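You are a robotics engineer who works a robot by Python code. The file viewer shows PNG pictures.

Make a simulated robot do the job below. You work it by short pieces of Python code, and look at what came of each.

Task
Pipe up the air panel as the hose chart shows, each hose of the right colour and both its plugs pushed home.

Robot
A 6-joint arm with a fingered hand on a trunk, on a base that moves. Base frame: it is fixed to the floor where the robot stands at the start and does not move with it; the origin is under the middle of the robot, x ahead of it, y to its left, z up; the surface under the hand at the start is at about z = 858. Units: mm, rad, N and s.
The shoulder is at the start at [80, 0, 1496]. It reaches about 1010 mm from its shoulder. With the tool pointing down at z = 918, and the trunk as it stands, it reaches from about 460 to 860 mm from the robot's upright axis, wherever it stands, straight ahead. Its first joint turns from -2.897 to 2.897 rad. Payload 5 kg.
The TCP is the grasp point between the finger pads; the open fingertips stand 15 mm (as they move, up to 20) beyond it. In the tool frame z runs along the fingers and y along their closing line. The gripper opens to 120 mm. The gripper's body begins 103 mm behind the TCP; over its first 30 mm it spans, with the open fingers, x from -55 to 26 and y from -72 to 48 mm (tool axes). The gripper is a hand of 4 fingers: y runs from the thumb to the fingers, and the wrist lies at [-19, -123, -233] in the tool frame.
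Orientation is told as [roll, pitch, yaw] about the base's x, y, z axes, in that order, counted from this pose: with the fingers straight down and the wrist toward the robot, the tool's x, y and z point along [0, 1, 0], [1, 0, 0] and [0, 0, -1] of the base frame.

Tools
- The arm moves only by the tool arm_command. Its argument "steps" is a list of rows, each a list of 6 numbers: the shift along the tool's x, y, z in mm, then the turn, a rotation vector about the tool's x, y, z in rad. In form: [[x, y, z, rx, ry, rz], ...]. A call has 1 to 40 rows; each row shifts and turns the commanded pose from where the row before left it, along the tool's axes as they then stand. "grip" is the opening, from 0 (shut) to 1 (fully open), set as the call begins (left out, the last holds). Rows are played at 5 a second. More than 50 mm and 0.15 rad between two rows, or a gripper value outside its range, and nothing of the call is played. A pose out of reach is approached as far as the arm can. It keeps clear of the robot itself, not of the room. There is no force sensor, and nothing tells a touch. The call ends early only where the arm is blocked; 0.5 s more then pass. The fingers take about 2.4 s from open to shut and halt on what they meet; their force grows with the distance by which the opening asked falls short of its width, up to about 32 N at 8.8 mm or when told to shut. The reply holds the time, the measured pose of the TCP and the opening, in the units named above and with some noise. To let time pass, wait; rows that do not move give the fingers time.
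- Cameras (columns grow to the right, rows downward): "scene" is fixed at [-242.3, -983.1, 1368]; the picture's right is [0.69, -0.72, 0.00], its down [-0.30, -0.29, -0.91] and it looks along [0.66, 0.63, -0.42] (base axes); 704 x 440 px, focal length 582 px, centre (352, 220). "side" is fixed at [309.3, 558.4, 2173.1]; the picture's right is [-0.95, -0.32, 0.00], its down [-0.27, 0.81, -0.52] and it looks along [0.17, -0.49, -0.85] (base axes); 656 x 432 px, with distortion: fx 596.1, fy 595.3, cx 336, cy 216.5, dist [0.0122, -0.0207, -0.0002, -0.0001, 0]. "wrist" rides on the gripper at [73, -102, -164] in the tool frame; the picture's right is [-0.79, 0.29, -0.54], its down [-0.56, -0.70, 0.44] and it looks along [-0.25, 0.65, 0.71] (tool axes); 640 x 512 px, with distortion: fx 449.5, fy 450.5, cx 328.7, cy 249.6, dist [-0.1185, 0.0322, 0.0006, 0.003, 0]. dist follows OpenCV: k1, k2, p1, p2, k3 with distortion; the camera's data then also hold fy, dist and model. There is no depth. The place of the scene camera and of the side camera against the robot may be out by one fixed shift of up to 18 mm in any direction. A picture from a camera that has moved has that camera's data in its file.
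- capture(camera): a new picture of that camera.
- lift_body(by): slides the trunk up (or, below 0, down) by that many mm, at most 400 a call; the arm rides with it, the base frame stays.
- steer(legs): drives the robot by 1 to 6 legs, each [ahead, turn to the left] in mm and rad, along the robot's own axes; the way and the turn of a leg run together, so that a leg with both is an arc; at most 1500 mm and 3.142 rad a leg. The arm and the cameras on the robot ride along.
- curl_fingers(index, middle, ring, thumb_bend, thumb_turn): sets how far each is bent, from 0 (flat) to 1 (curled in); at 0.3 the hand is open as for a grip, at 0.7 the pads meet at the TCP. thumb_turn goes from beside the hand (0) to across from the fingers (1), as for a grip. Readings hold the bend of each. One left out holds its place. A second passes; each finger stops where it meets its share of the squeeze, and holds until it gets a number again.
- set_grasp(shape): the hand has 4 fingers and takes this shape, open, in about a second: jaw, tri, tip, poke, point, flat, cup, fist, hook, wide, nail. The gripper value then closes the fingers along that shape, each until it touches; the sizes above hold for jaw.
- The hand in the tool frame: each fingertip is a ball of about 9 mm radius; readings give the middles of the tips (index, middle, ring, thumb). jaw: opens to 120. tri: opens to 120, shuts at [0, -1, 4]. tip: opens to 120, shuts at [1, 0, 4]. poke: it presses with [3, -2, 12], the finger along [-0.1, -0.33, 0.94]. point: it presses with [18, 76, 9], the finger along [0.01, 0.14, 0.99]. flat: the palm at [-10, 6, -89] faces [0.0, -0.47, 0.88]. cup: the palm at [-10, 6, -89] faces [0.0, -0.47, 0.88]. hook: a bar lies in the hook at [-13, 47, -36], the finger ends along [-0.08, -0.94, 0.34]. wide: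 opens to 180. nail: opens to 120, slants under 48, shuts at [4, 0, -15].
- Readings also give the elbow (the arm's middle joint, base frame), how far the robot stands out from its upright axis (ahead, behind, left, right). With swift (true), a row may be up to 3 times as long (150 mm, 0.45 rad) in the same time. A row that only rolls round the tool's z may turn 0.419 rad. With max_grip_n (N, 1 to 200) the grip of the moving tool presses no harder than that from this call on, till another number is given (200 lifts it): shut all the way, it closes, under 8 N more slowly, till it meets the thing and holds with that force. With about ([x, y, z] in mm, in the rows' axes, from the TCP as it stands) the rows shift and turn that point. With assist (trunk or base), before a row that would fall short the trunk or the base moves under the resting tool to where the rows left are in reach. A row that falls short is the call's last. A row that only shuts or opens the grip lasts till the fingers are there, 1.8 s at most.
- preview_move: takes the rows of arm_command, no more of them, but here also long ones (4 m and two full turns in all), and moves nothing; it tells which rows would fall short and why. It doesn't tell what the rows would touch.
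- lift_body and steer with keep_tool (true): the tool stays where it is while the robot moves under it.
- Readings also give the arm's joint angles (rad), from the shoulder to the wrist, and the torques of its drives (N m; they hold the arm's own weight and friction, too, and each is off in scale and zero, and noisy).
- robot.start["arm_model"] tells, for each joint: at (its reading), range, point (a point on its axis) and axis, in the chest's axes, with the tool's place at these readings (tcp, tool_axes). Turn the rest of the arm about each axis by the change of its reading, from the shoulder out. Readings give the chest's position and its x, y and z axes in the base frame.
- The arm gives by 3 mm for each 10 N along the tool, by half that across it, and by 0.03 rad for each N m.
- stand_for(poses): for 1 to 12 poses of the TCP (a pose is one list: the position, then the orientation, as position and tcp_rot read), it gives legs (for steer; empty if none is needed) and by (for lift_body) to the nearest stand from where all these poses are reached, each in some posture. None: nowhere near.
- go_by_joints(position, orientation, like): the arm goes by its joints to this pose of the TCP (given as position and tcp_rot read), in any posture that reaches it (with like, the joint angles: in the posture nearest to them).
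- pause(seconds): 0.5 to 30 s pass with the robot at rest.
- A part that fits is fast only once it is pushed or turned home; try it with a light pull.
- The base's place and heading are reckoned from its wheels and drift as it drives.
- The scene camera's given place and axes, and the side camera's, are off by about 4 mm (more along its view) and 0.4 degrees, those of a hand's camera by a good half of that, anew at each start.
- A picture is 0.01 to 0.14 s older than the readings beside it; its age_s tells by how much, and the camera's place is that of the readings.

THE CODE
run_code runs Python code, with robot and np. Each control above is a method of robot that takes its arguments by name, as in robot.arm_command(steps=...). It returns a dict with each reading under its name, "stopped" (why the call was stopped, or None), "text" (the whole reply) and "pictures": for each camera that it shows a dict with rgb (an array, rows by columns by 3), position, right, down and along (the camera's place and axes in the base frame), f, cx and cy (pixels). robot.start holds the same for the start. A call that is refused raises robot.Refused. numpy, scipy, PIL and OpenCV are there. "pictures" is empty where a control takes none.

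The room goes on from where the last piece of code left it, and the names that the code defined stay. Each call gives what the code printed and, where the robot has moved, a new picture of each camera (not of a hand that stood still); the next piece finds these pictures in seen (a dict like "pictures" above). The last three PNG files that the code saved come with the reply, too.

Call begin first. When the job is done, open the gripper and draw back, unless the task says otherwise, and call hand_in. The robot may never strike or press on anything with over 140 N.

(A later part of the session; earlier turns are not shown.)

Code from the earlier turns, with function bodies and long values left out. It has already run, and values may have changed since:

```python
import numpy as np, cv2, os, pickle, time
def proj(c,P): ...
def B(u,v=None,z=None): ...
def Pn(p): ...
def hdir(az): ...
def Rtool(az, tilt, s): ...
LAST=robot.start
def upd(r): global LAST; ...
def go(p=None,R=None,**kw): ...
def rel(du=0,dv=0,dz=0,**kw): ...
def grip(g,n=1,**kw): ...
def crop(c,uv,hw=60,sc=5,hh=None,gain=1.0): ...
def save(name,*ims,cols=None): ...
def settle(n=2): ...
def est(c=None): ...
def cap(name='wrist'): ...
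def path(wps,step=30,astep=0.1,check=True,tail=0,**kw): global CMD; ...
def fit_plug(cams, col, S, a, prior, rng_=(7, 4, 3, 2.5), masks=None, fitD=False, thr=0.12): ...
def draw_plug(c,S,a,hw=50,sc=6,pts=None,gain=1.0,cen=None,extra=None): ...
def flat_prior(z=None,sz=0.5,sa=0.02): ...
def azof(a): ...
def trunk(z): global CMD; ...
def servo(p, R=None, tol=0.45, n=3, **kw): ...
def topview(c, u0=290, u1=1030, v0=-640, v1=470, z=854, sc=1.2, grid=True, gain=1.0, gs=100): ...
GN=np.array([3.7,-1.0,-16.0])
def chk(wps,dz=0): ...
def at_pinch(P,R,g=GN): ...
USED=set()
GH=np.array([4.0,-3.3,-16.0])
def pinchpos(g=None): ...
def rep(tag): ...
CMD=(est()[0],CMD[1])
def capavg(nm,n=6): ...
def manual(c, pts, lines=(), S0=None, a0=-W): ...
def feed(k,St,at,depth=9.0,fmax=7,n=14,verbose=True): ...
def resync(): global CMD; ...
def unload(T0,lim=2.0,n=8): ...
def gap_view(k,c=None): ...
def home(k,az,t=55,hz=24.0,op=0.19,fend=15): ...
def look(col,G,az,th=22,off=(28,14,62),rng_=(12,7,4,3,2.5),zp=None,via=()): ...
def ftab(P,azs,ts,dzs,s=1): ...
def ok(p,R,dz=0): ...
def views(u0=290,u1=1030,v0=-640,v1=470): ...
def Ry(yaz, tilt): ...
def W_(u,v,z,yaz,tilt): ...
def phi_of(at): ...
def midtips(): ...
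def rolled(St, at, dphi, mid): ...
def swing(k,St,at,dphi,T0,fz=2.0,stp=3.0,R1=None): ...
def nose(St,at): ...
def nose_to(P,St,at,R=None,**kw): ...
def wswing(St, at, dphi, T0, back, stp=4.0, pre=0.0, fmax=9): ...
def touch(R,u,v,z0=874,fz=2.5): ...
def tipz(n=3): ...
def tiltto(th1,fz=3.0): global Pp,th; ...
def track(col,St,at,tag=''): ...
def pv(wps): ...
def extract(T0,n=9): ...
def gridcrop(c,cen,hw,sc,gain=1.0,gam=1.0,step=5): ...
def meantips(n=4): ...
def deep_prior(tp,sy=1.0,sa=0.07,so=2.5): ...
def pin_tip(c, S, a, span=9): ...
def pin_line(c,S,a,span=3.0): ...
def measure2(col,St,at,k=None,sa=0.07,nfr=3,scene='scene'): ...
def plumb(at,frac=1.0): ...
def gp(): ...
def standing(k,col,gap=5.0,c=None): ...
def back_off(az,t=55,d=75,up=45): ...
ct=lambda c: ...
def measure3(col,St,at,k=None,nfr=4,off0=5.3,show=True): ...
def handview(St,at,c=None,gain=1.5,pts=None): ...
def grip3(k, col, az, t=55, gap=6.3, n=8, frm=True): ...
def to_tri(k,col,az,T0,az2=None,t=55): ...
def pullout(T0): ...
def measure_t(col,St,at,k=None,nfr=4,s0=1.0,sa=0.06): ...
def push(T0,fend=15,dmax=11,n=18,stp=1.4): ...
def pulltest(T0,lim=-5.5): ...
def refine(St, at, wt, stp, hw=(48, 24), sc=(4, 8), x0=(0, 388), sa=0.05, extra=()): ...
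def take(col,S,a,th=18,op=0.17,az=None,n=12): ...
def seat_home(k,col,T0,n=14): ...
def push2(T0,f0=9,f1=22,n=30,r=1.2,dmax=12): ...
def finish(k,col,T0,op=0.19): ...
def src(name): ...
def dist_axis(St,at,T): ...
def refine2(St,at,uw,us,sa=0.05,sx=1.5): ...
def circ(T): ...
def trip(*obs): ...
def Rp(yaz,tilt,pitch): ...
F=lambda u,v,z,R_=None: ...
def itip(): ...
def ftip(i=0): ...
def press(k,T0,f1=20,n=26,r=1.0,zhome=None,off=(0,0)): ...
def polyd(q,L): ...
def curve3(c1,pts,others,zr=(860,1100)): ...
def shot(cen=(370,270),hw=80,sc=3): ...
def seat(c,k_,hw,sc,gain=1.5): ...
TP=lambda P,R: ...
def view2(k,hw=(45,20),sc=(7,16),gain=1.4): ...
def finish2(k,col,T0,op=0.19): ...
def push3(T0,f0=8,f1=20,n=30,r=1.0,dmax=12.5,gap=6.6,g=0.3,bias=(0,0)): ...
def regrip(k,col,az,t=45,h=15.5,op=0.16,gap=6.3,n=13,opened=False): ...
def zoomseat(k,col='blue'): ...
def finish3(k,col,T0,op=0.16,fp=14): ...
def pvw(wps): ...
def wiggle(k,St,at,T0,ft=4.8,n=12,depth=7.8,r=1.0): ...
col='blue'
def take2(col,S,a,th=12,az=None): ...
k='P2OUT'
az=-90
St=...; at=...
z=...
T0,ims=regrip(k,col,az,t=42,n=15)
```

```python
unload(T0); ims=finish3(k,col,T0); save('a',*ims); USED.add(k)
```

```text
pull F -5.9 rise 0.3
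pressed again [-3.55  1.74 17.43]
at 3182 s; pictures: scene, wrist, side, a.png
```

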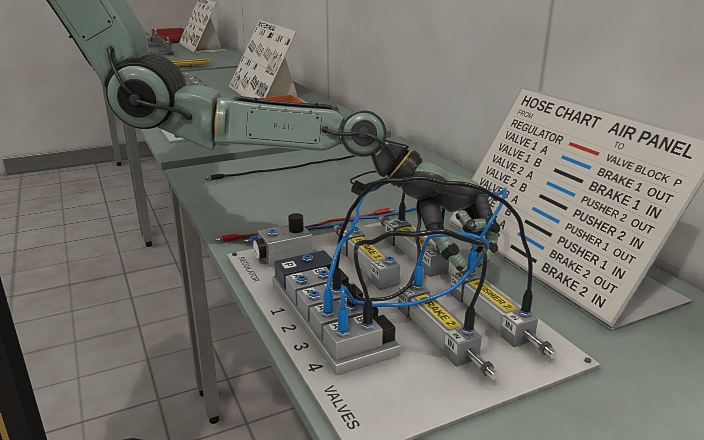

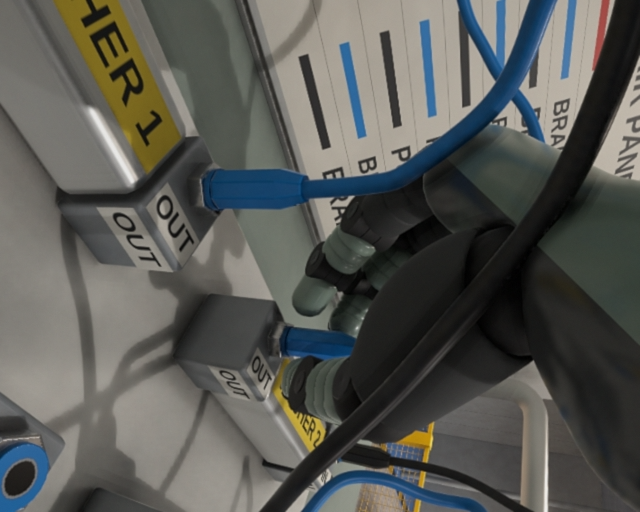

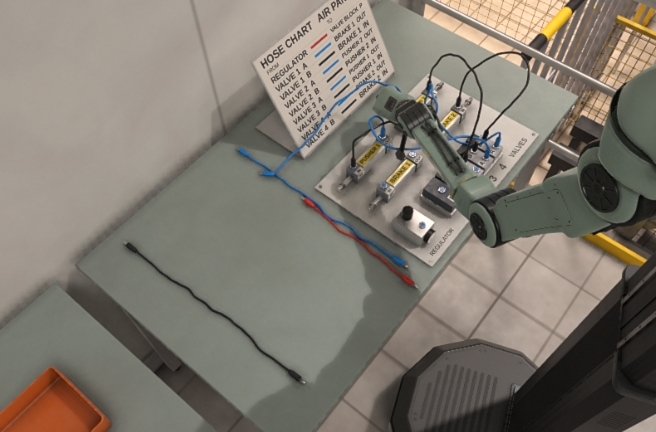

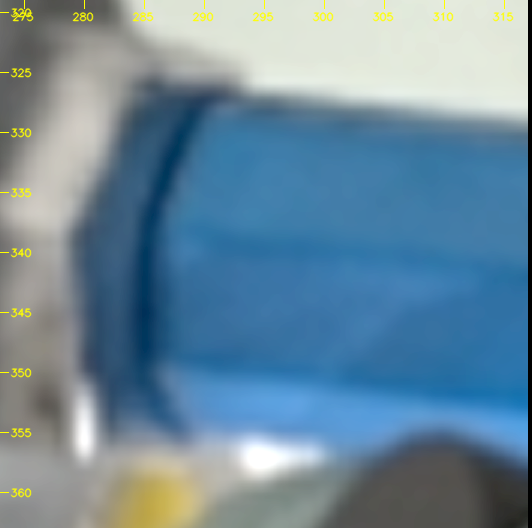

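```python
go(CMD[0]-CMD[1][:,2]*30+B(0,4,0),step=8,check=False)
rel(12,8,35,step=10,check=False,tail=1)
save('a',cap('scene')['rgb'],cap()['rgb'])
rel(25,0,45,step=12,check=False,tail=1)
```

```text
at 3187 s; pictures: scene, wrist, side, a.png
```

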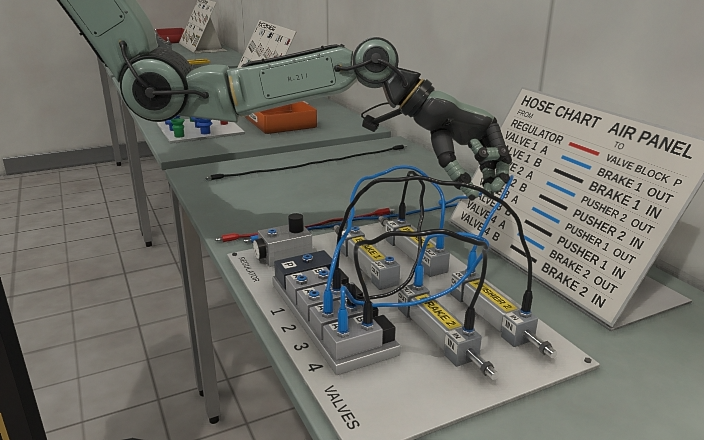

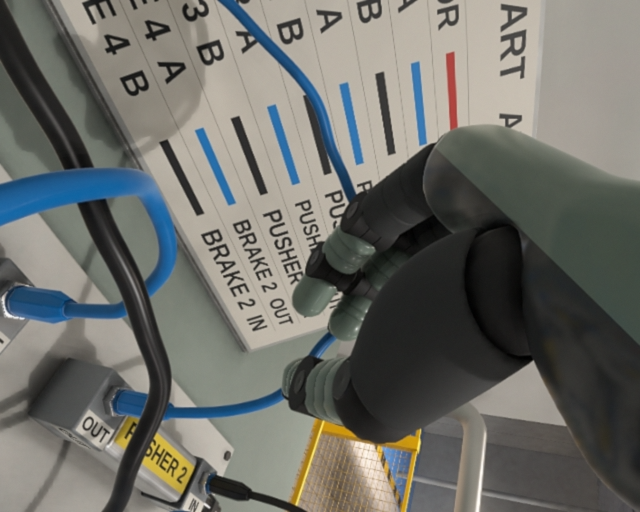

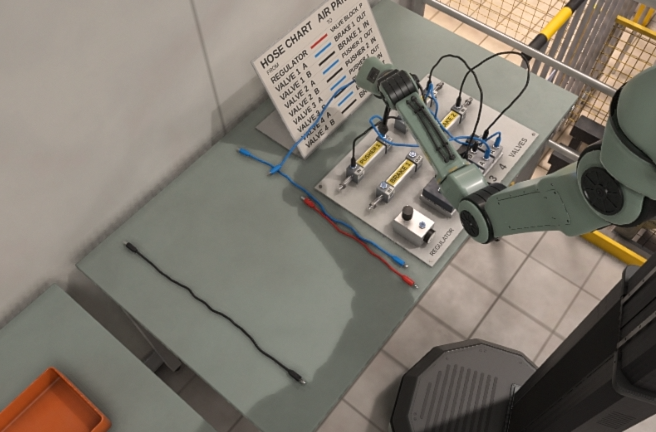

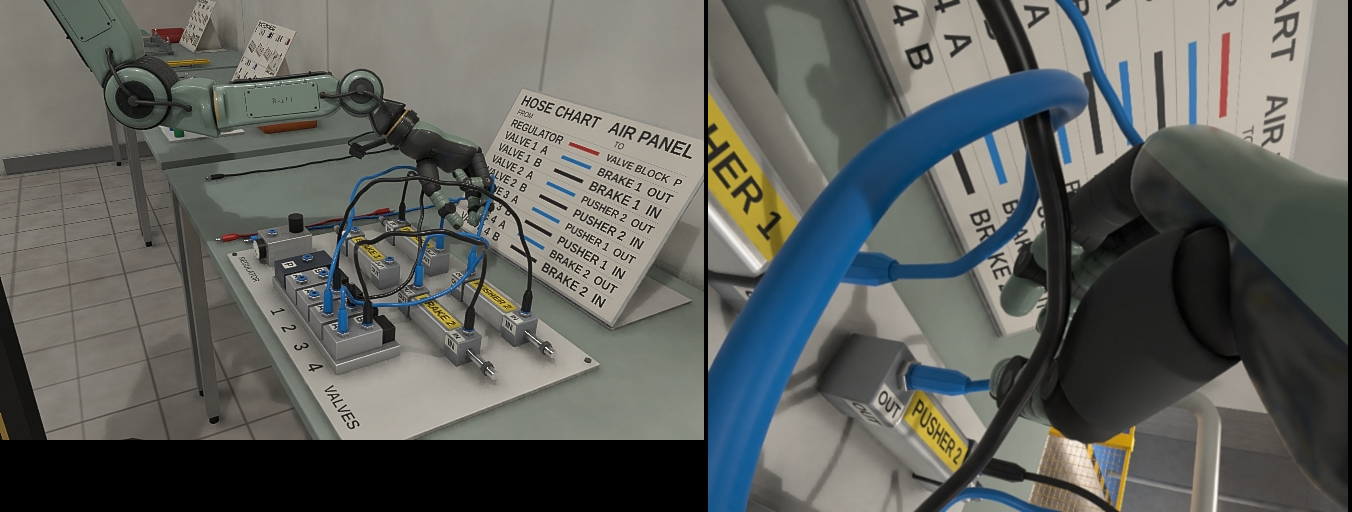

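```python
wps=[(CMD[0]+B(-5,25,70),CMD[1]),(B(640,-100,1130),Rtool(-60,30,1))]
assert chk(wps); path(wps,step=25,tail=1)
cs=capavg('scene',3); sd=capavg('side',4)
save('a',gridcrop(sd,(270,170),50,9,step=10)); save('b',gridcrop(cs,(420,230),110,4,step=20))
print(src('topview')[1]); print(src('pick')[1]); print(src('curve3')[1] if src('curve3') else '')
```

```text
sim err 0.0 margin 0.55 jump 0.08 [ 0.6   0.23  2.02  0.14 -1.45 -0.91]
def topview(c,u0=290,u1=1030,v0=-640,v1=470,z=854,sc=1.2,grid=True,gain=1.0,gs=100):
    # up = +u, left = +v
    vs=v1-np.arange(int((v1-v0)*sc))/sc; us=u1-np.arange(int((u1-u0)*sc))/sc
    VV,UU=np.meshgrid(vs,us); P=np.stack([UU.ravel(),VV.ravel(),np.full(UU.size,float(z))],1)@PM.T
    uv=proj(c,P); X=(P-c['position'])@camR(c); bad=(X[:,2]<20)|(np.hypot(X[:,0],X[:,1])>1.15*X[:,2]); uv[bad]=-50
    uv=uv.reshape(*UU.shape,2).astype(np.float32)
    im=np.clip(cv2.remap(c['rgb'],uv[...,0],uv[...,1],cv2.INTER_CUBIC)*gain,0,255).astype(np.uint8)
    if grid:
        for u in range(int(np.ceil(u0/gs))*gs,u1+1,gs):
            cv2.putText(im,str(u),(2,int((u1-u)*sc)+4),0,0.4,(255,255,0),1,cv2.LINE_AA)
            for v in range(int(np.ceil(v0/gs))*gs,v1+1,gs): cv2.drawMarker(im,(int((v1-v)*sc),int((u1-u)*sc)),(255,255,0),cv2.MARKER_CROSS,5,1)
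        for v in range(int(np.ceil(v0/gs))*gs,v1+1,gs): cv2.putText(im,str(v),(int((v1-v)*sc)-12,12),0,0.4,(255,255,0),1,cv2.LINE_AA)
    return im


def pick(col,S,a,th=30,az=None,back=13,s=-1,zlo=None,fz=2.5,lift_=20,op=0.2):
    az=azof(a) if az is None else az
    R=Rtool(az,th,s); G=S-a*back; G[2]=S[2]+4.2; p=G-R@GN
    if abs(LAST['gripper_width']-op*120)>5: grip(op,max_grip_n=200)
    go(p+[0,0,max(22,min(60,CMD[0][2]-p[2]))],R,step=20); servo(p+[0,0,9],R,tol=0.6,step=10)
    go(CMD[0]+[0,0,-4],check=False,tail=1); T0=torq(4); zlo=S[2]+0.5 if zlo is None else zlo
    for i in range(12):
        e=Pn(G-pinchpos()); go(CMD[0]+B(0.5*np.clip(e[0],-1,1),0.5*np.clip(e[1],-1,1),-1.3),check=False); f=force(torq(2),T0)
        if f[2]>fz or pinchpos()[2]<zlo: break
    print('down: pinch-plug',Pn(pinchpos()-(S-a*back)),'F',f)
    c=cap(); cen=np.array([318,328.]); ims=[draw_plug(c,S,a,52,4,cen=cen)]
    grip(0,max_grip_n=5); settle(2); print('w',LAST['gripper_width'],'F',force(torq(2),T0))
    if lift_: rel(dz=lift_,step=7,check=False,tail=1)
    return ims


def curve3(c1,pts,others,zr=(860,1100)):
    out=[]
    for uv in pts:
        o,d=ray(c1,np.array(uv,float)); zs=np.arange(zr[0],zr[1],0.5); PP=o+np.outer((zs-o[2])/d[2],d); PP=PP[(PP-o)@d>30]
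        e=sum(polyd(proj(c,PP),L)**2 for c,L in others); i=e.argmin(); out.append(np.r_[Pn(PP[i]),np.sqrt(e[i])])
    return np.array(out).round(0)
at 3190 s; pictures: scene, wrist, side, a.png, b.png
```

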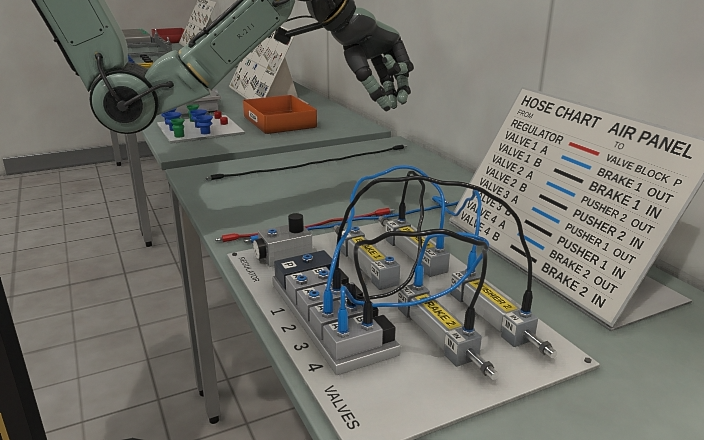

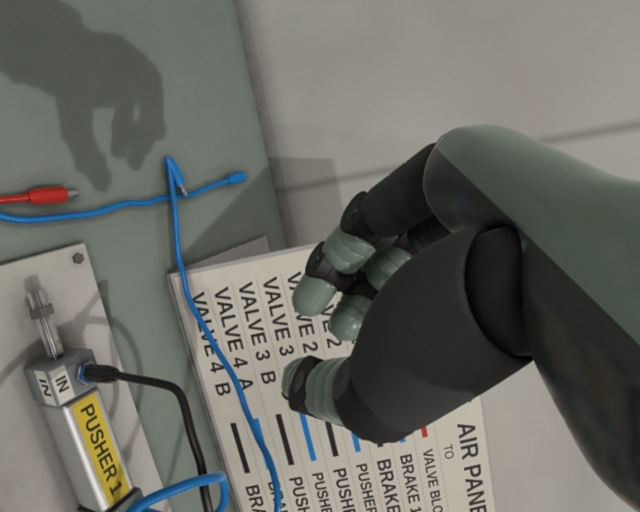

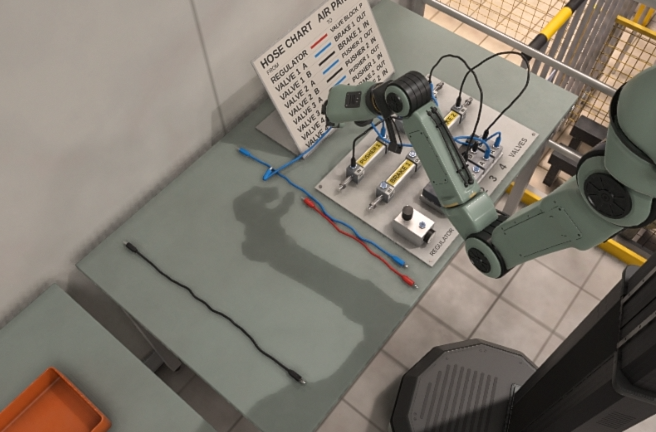

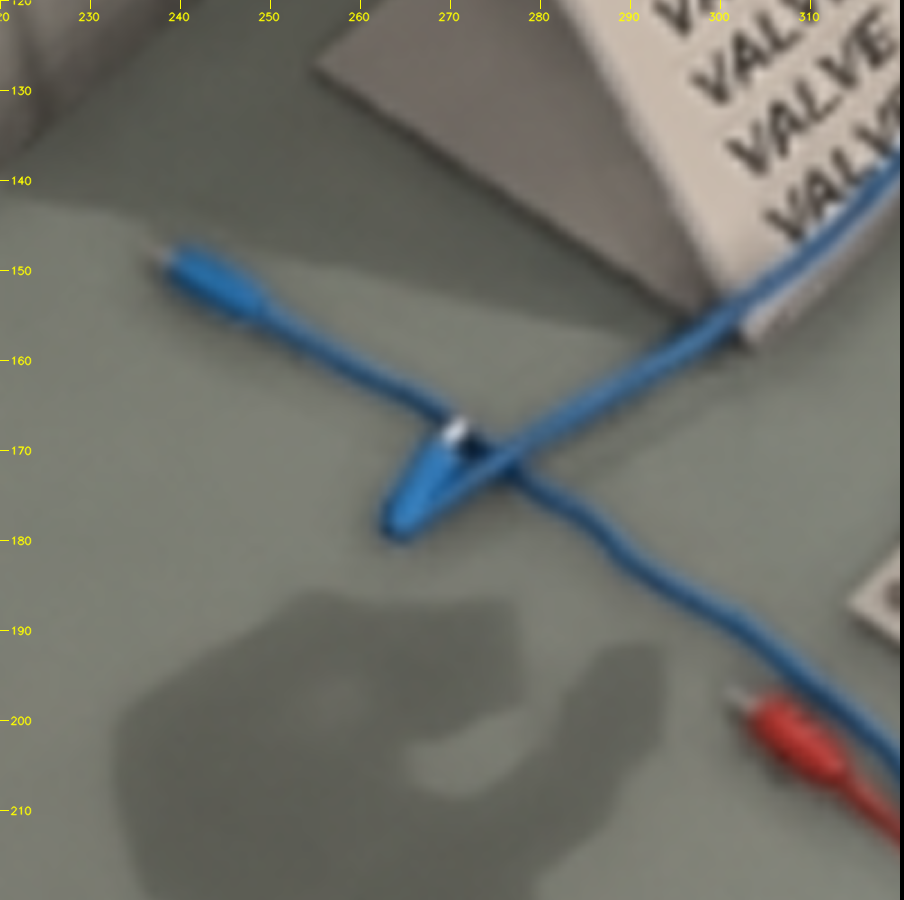

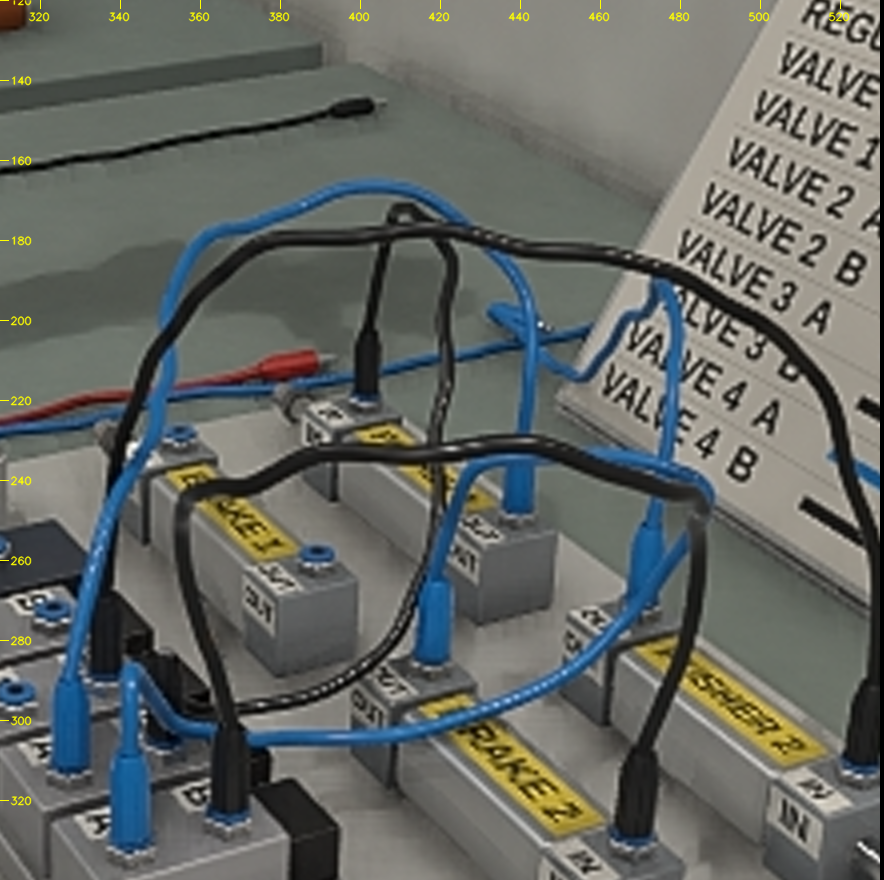

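```python
cw=capavg('wrist',2)
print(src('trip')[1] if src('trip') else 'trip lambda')
save('a',gridcrop(cw,(185,195),55,8,step=10)); save('b',topview(sd,560,1000,-200,200,sc=2.2,gs=50))
import os; print(os.listdir('.')[:80])
```

```text
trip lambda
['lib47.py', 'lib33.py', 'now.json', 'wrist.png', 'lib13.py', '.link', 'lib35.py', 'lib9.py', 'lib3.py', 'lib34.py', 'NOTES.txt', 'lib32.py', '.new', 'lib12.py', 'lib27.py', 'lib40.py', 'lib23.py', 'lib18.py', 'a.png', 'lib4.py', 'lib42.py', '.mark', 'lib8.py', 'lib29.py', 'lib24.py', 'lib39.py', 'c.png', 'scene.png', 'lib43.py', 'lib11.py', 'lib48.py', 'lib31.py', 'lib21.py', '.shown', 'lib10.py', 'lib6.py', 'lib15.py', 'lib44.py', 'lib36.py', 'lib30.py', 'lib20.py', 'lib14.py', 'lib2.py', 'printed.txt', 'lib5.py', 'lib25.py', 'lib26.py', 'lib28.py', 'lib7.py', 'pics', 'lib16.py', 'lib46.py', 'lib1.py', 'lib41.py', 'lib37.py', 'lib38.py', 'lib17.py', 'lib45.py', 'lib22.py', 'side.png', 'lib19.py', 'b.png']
at 3190 s; pictures: a.png, b.png
```

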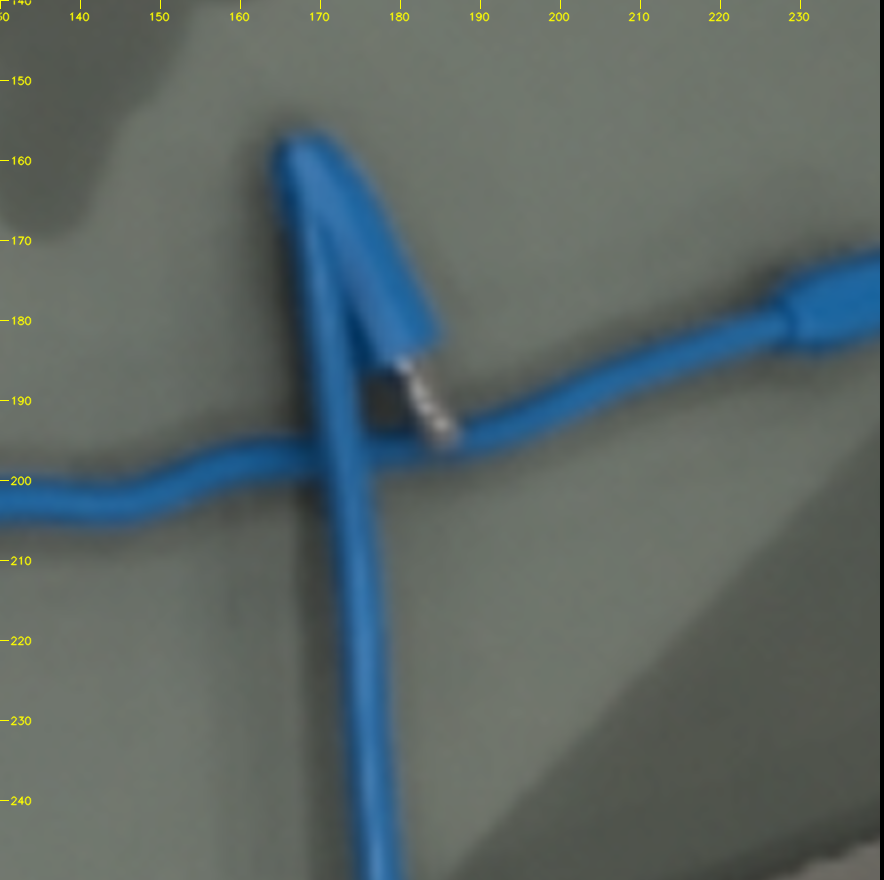

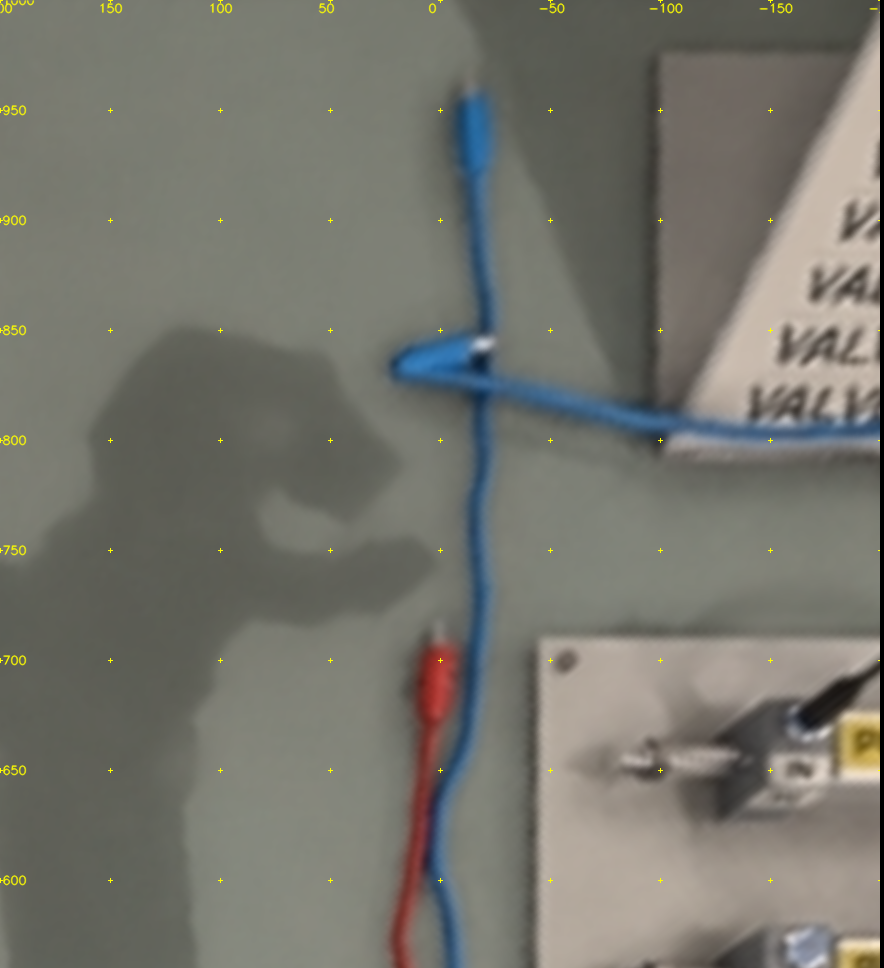

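```python
sdl=np.array([(264.5,178.5),(277,170.3),(289,163),(301,155.3),(312,145.5),(320,137.5)])
scl=np.array([(433,198),(438,203),(445,209),(454,214),(462,209),(466,200)])
pts=[(168,163),(170,180),(172.5,200),(174.5,215),(176,230),(177.5,249)]
print(curve3(cw,pts,[(sd,sdl)],zr=(850,950)))
print(curve3(cw,pts,[(sd,sdl),(cs,scl)],zr=(850,950)))
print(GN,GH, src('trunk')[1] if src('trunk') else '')
print(open('NOTES.txt').read()[:1500])
```

```text
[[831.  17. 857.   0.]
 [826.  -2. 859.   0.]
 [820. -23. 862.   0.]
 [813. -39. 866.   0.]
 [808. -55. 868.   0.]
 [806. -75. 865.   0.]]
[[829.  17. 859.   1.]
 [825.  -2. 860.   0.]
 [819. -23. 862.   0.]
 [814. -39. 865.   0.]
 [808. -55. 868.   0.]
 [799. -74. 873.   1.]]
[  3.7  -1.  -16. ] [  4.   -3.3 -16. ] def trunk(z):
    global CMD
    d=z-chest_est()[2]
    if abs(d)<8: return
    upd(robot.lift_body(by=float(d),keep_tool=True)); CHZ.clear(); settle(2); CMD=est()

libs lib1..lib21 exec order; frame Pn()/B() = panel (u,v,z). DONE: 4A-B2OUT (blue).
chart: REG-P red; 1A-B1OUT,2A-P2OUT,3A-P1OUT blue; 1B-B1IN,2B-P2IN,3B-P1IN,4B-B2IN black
at 3190 s; pictures: none, as the robot has not moved
```

```python
wps=[(B(660,30,1080),Rtool(0,0,1) if False else Rtool(70,-15,-1))]
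print(chk(wps)); path(wps,step=25,tail=0)
upd(robot.set_grasp(shape='nail')); grip(0.2,max_grip_n=200)
trunk(1350)
G=B(812,-44,866); R=Rtool(70,-14,-1)
wps=[at_pinch(G+B(0,25,90),R),at_pinch(G+[0,0,28],R)]
print(chk(wps+[at_pinch(G,R)])); pvw(wps+[at_pinch(G,R)])
```

```text
sim err 0.0 margin 0.42 jump 0.13 [ 0.18  0.35  1.74 -0.5  -1.59  0.29]
True
sim err 0.0 margin 0.08 jump 0.12 [ 0.35  0.7   1.03 -0.43 -1.19  0.31]
True
at 3200 s; pictures: scene, wrist, side
```

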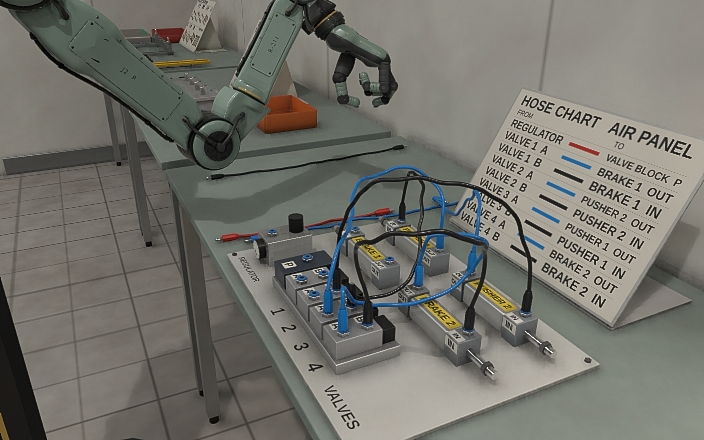

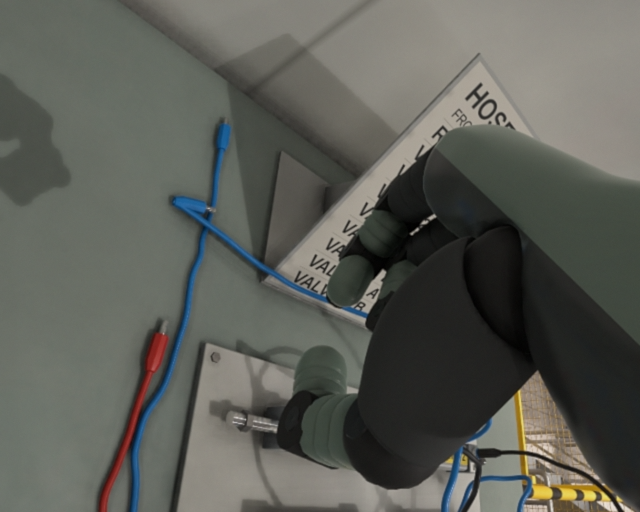

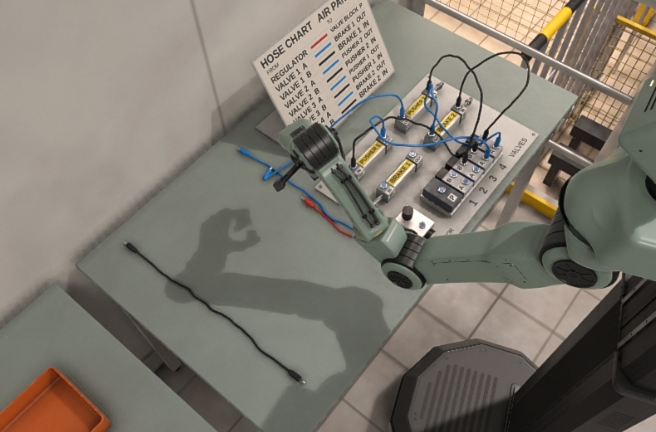

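```python
print('elbow',Pn(np.array(LAST['elbow'])))
path(wps[:1],step=20); print('elbow',Pn(np.array(LAST['elbow'])))
path(wps[1:],step=12,tail=2); print('elbow',Pn(np.array(LAST['elbow'])))
cw2=capavg('wrist',2); im=cw2['rgb'].copy()
hp=[B(826,-2,859),B(820,-23,862),B(813,-39,866),B(808,-55,868),B(799,-74,873)]
cen=proj(cw2,G)[0]; im=crop(cw2,cen,70,5,gain=1.3)
for P in hp+[G]:
    q=(proj(cw2,P)[0]-cen+70)*5; cv2.circle(im,tuple(q.astype(int)),4,(255,255,0),1)
save('a',im)
```

```text
elbow [ 339.    73.8 1042.9]
elbow [ 381.56   35.23 1079.1 ]
elbow [ 367.5    25.32 1068.2 ]
at 3204 s; pictures: scene, wrist, side, a.png
```

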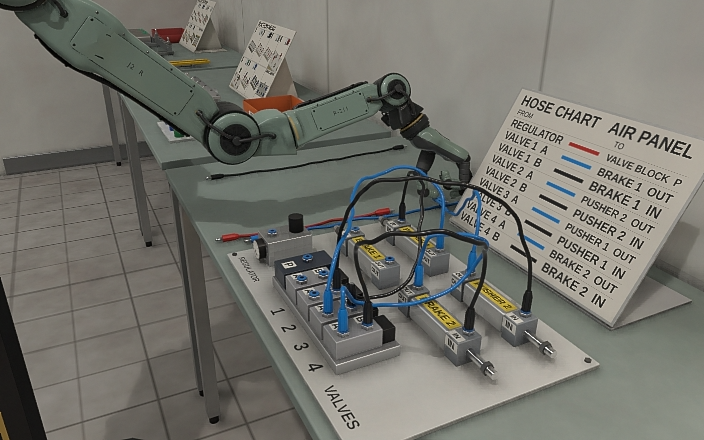

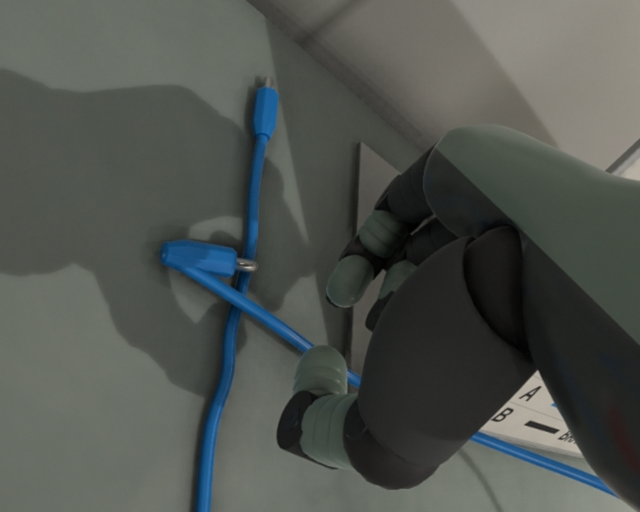

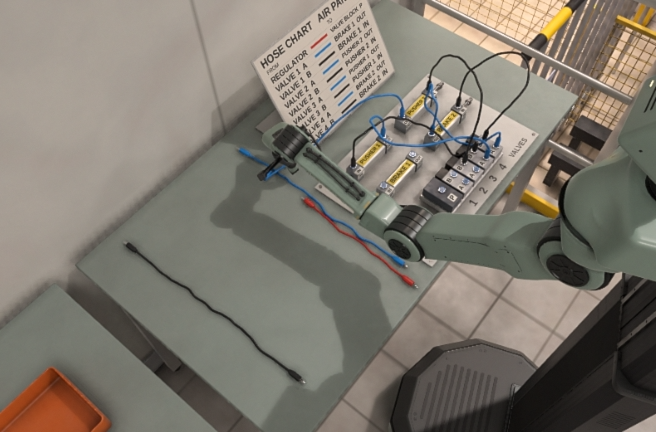

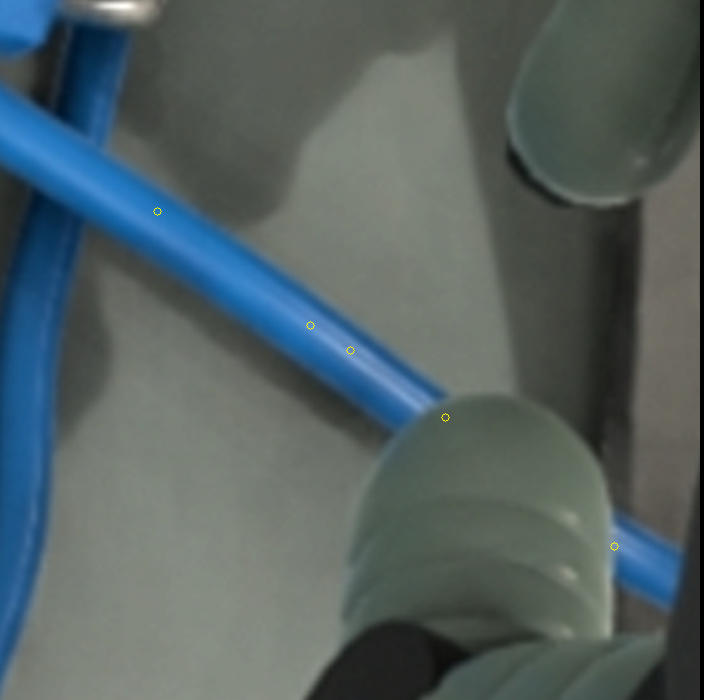

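```python
G=B(812.5,-41,865.5)
servo(at_pinch(G+[0,0,0.5],R)[0],R,step=8)
print(Pn(pinchpos()))
grip(0,max_grip_n=5); settle(2); print('w',LAST['gripper_width'],LAST['fingertips'])
im1=crop(cap(),(318,328),70,4,gain=1.3)
rel(-3,0,25,step=7,check=False,tail=1)
im2=crop(cap(),(290,328),140,2,gain=1.3); save('a',im1,im2); print('w',LAST['gripper_width'])
```

```text
[813.19 -40.4  866.85]
w 0.2 [[5.4, 7.4, -12.2], [-11.0, -3.1, -68.4], [-33.1, -6.3, -75.7], [3.1, -14.5, -14.9]]
w 0.2
at 3211 s; pictures: scene, wrist, side, a.png
```

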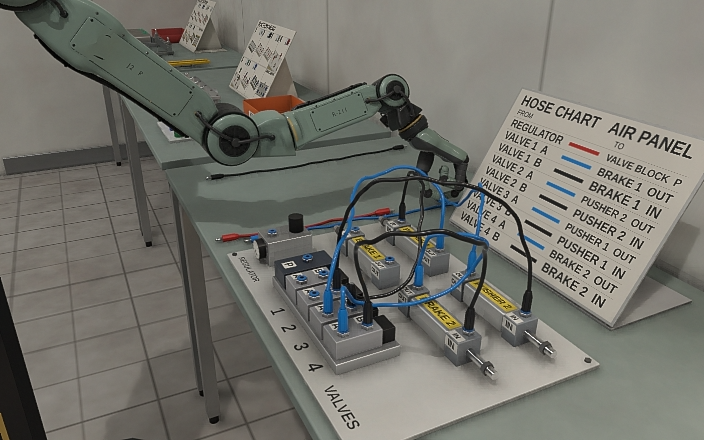

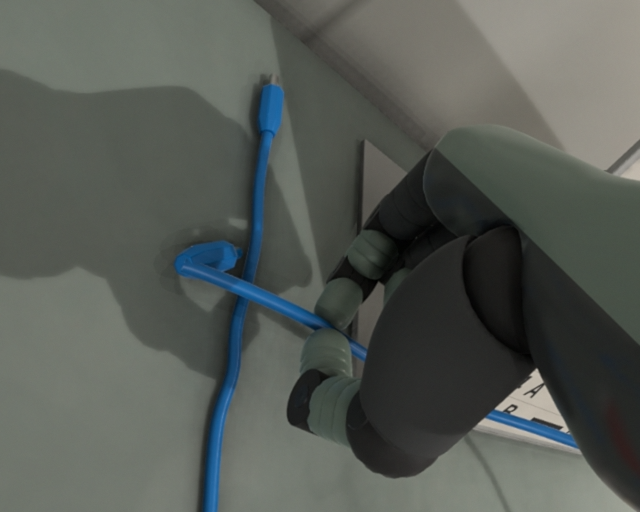

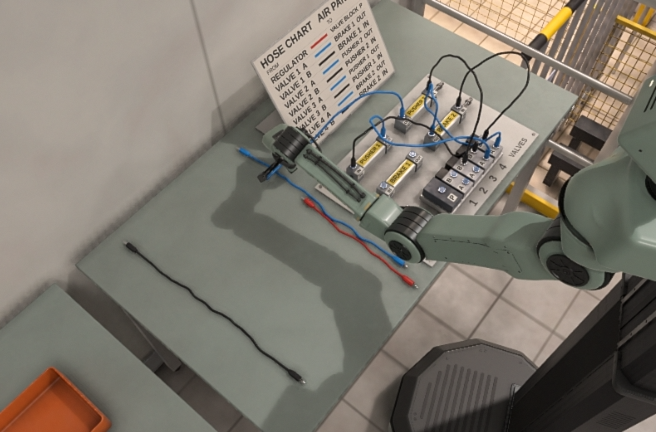

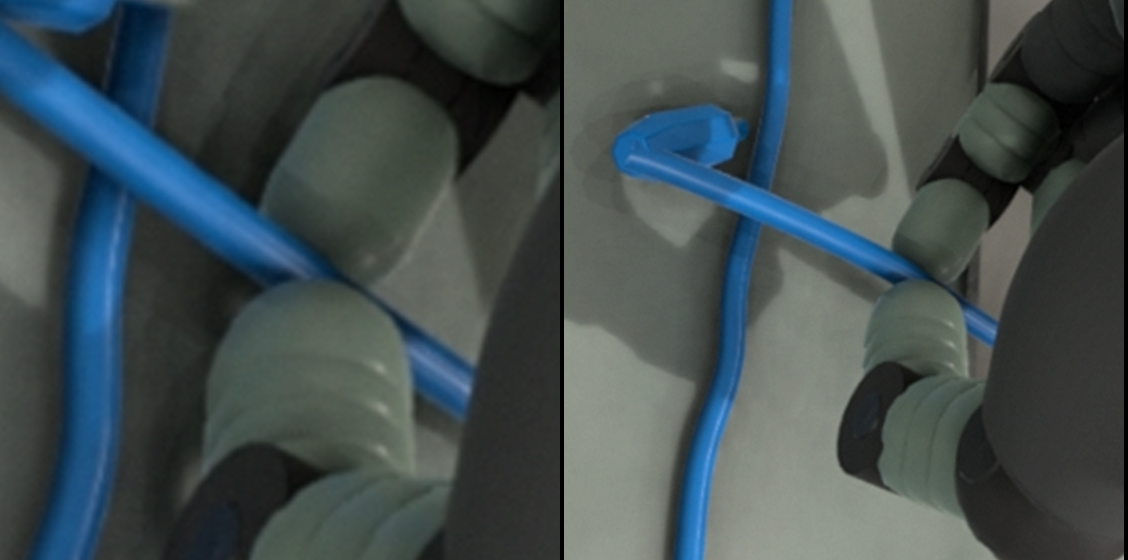

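```python
R2=Rtool(78,-14,-1)
wps=[at_pinch(B(806,-38,922),R),at_pinch(B(782,5,926),R2)]
assert chk(wps); path(wps,step=6,tail=3,check=False)
cw=cap(); sd=capavg('side',3); cs=capavg('scene',3); print('w',LAST['gripper_width'])
save('a',gridcrop(cw,(230,290),110,4,step=20,gain=1.3),gridcrop(cs,proj(cs,B(790,70,885))[0],40,11,step=10))
```

```text
sim err 0.0 margin 0.62 jump 0.09 [ 0.3   0.62  1.36 -0.36 -1.39  0.14]
w 0.2
at 3214 s; pictures: scene, wrist, side, a.png
```

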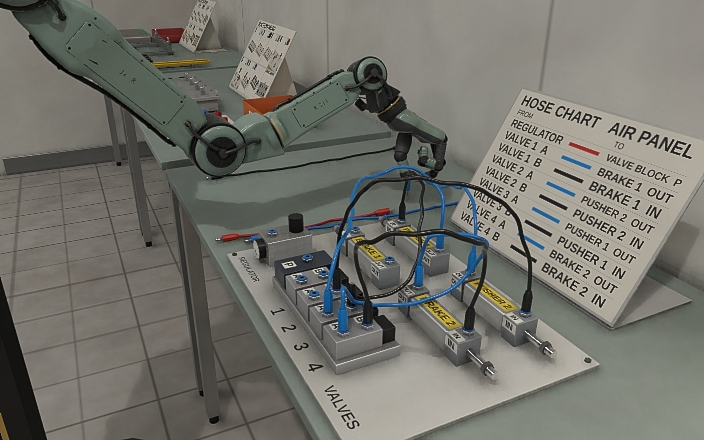

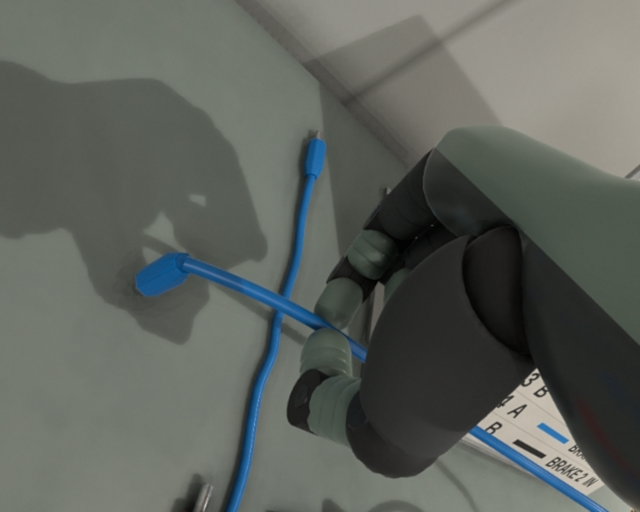

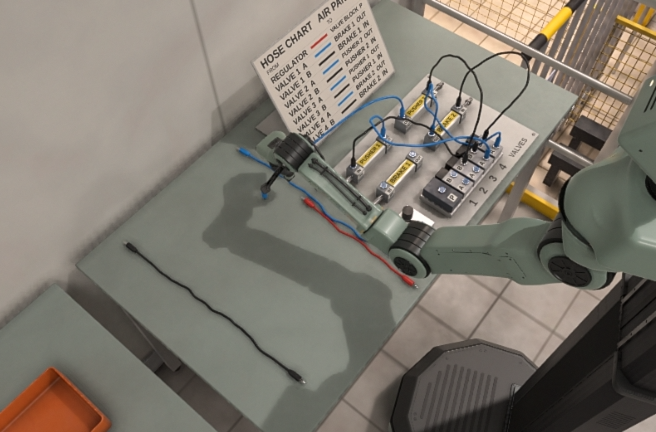

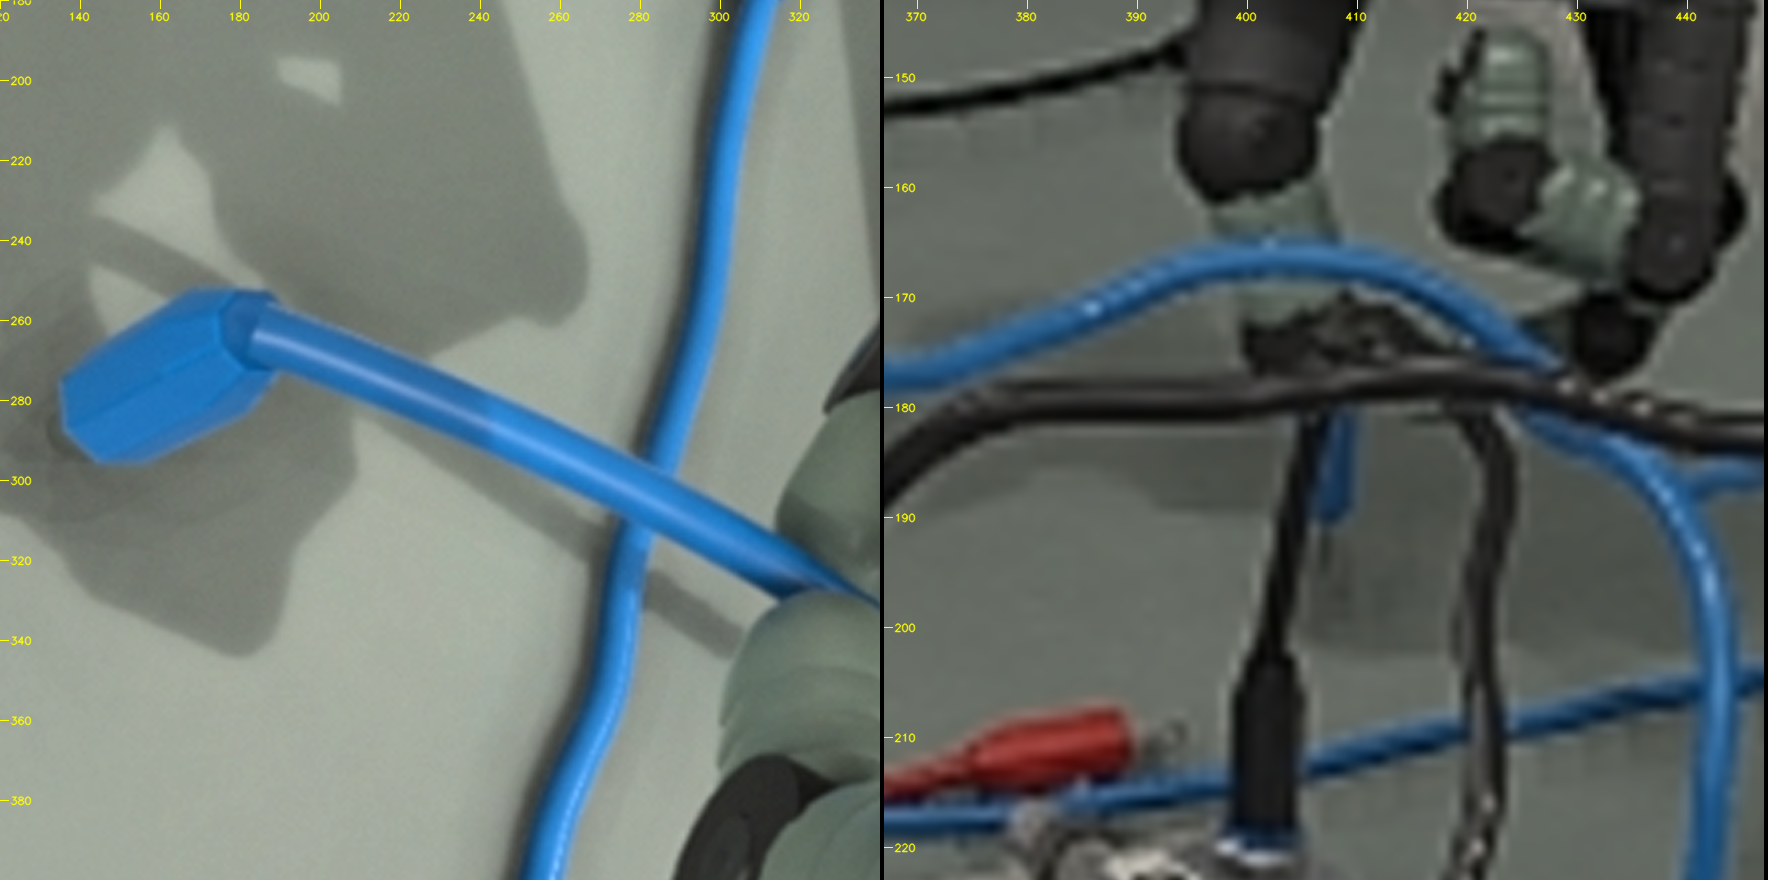

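```python
cw['est']=est() if 'est' not in cw else cw['est']
_,_,S,a=manual(cw,[(cw,-32,(183,263)),(cw,0,(149,284)),(cs,0,(407.3,189.7))],S0=B(795,70,880))
print(Pn(S),Pn(a),'tip',Pn(S+a*15.2),'joint',Pn(S-a*32),'pinch',Pn(pinchpos()))
```

```text
res [ 0.   0.   0.2 -0.2 -1.3  0.7]
manual S [76.95 -9.9  23.73] phi 77.8 yaw 0.1 grip 51.8 off [ 62.19  -8.12 -13.38] w 0.2
[786.63  66.63 868.75] [-0.01 -0.03 -1.  ] tip [786.5   66.21 853.55] joint [786.92  67.52 900.73] pinch [782.49   4.19 925.02]
at 3214 s; pictures: none, as the robot has not moved
```

```python
P0=B(778,12,925)
wps=[at_pinch(P0,R2),at_pinch(P0+B(0,0,-7),R2)]
d=hdir(80)
for th_,dr in ((15,-10),(30,-13),(45,-16),(60,-17),(75,-16),(86,-14)):
    t=np.radians(th_); wps.append(at_pinch(P0-d*47*np.sin(t)+[0,0,47*(np.cos(t)-1)+dr],R2))
print([Pn(w[0]+w[1]@GN).round() for w in wps])
path(wps[:5],step=4,check=False,tail=1); im1=crop(cap(),(230,290),130,2,gain=1.3)
path(wps[5:],step=4,check=False,tail=2); im2=crop(cap(),(230,290),130,2,gain=1.3); save('a',im1,im2)
```

```text
[array([778.,  12., 925.]), array([778.,  12., 918.]), array([776.,   0., 913.]), array([774., -11., 906.]), array([772., -21., 895.]), array([771., -28., 884.]), array([770., -33., 874.]), array([770., -34., 867.])]
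at 3220 s; pictures: scene, wrist, side, a.png
```

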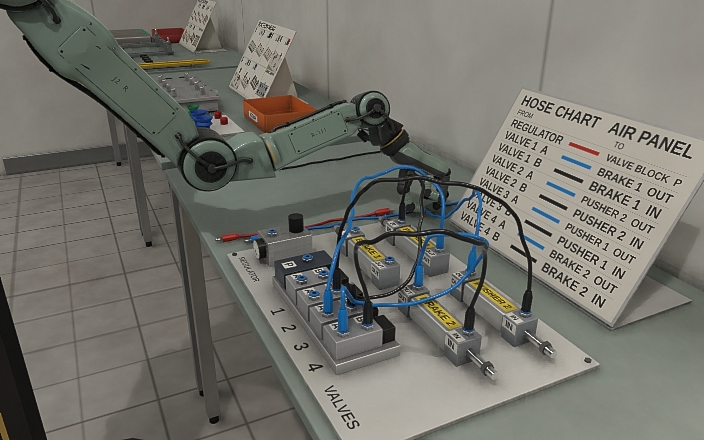

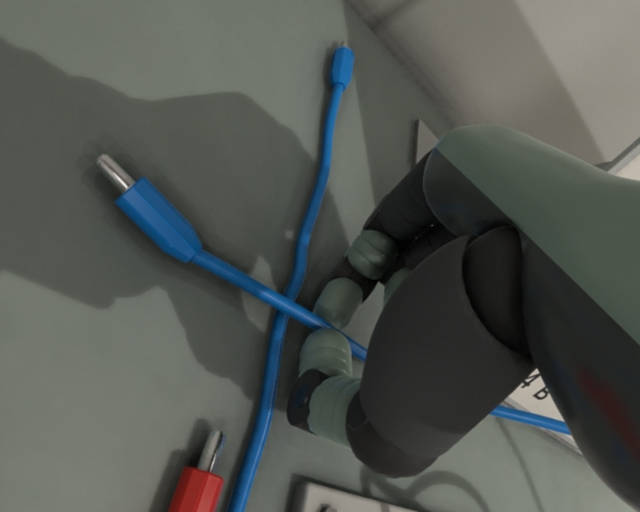

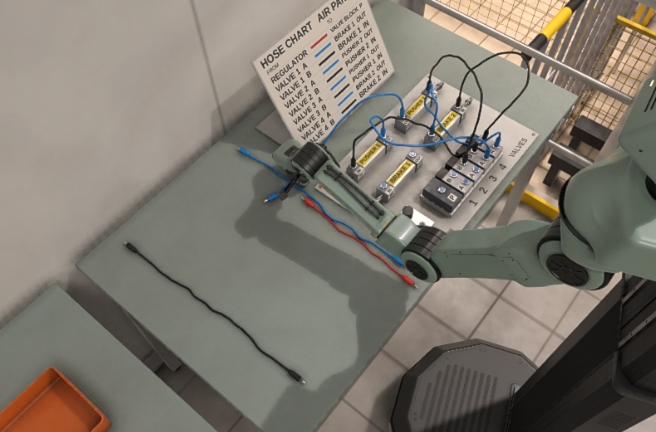

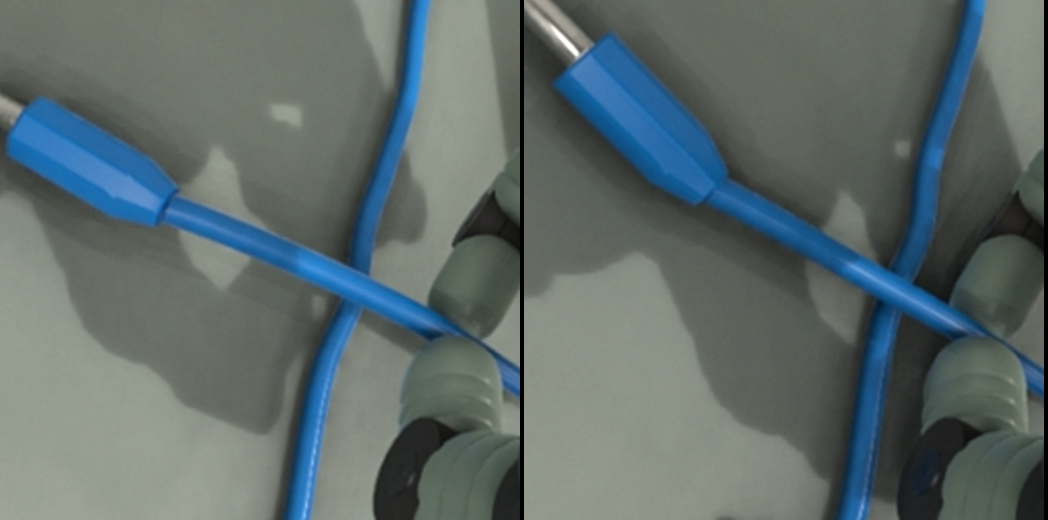

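```python
grip(0.18,max_grip_n=200); settle(1); resync()
rel(0,5,45,step=10,check=False,tail=1)
c=cap(); S,a,inf=fit_plug([c],col,B(792,65,856.5),hdir(62),flat_prior(),rng_=(20,12,7,4,3,2.5)); print('plug',Pn(S),round(azof(a),1),inf['n'],inf['of'],inf['rms'])
save('a',draw_plug(c,S,a,60,4,inf['pts'][0]))
```

```text
plug [780.87  63.13 856.59] 72.6 98 98 0.26
at 3223 s; pictures: scene, wrist, side, a.png
```

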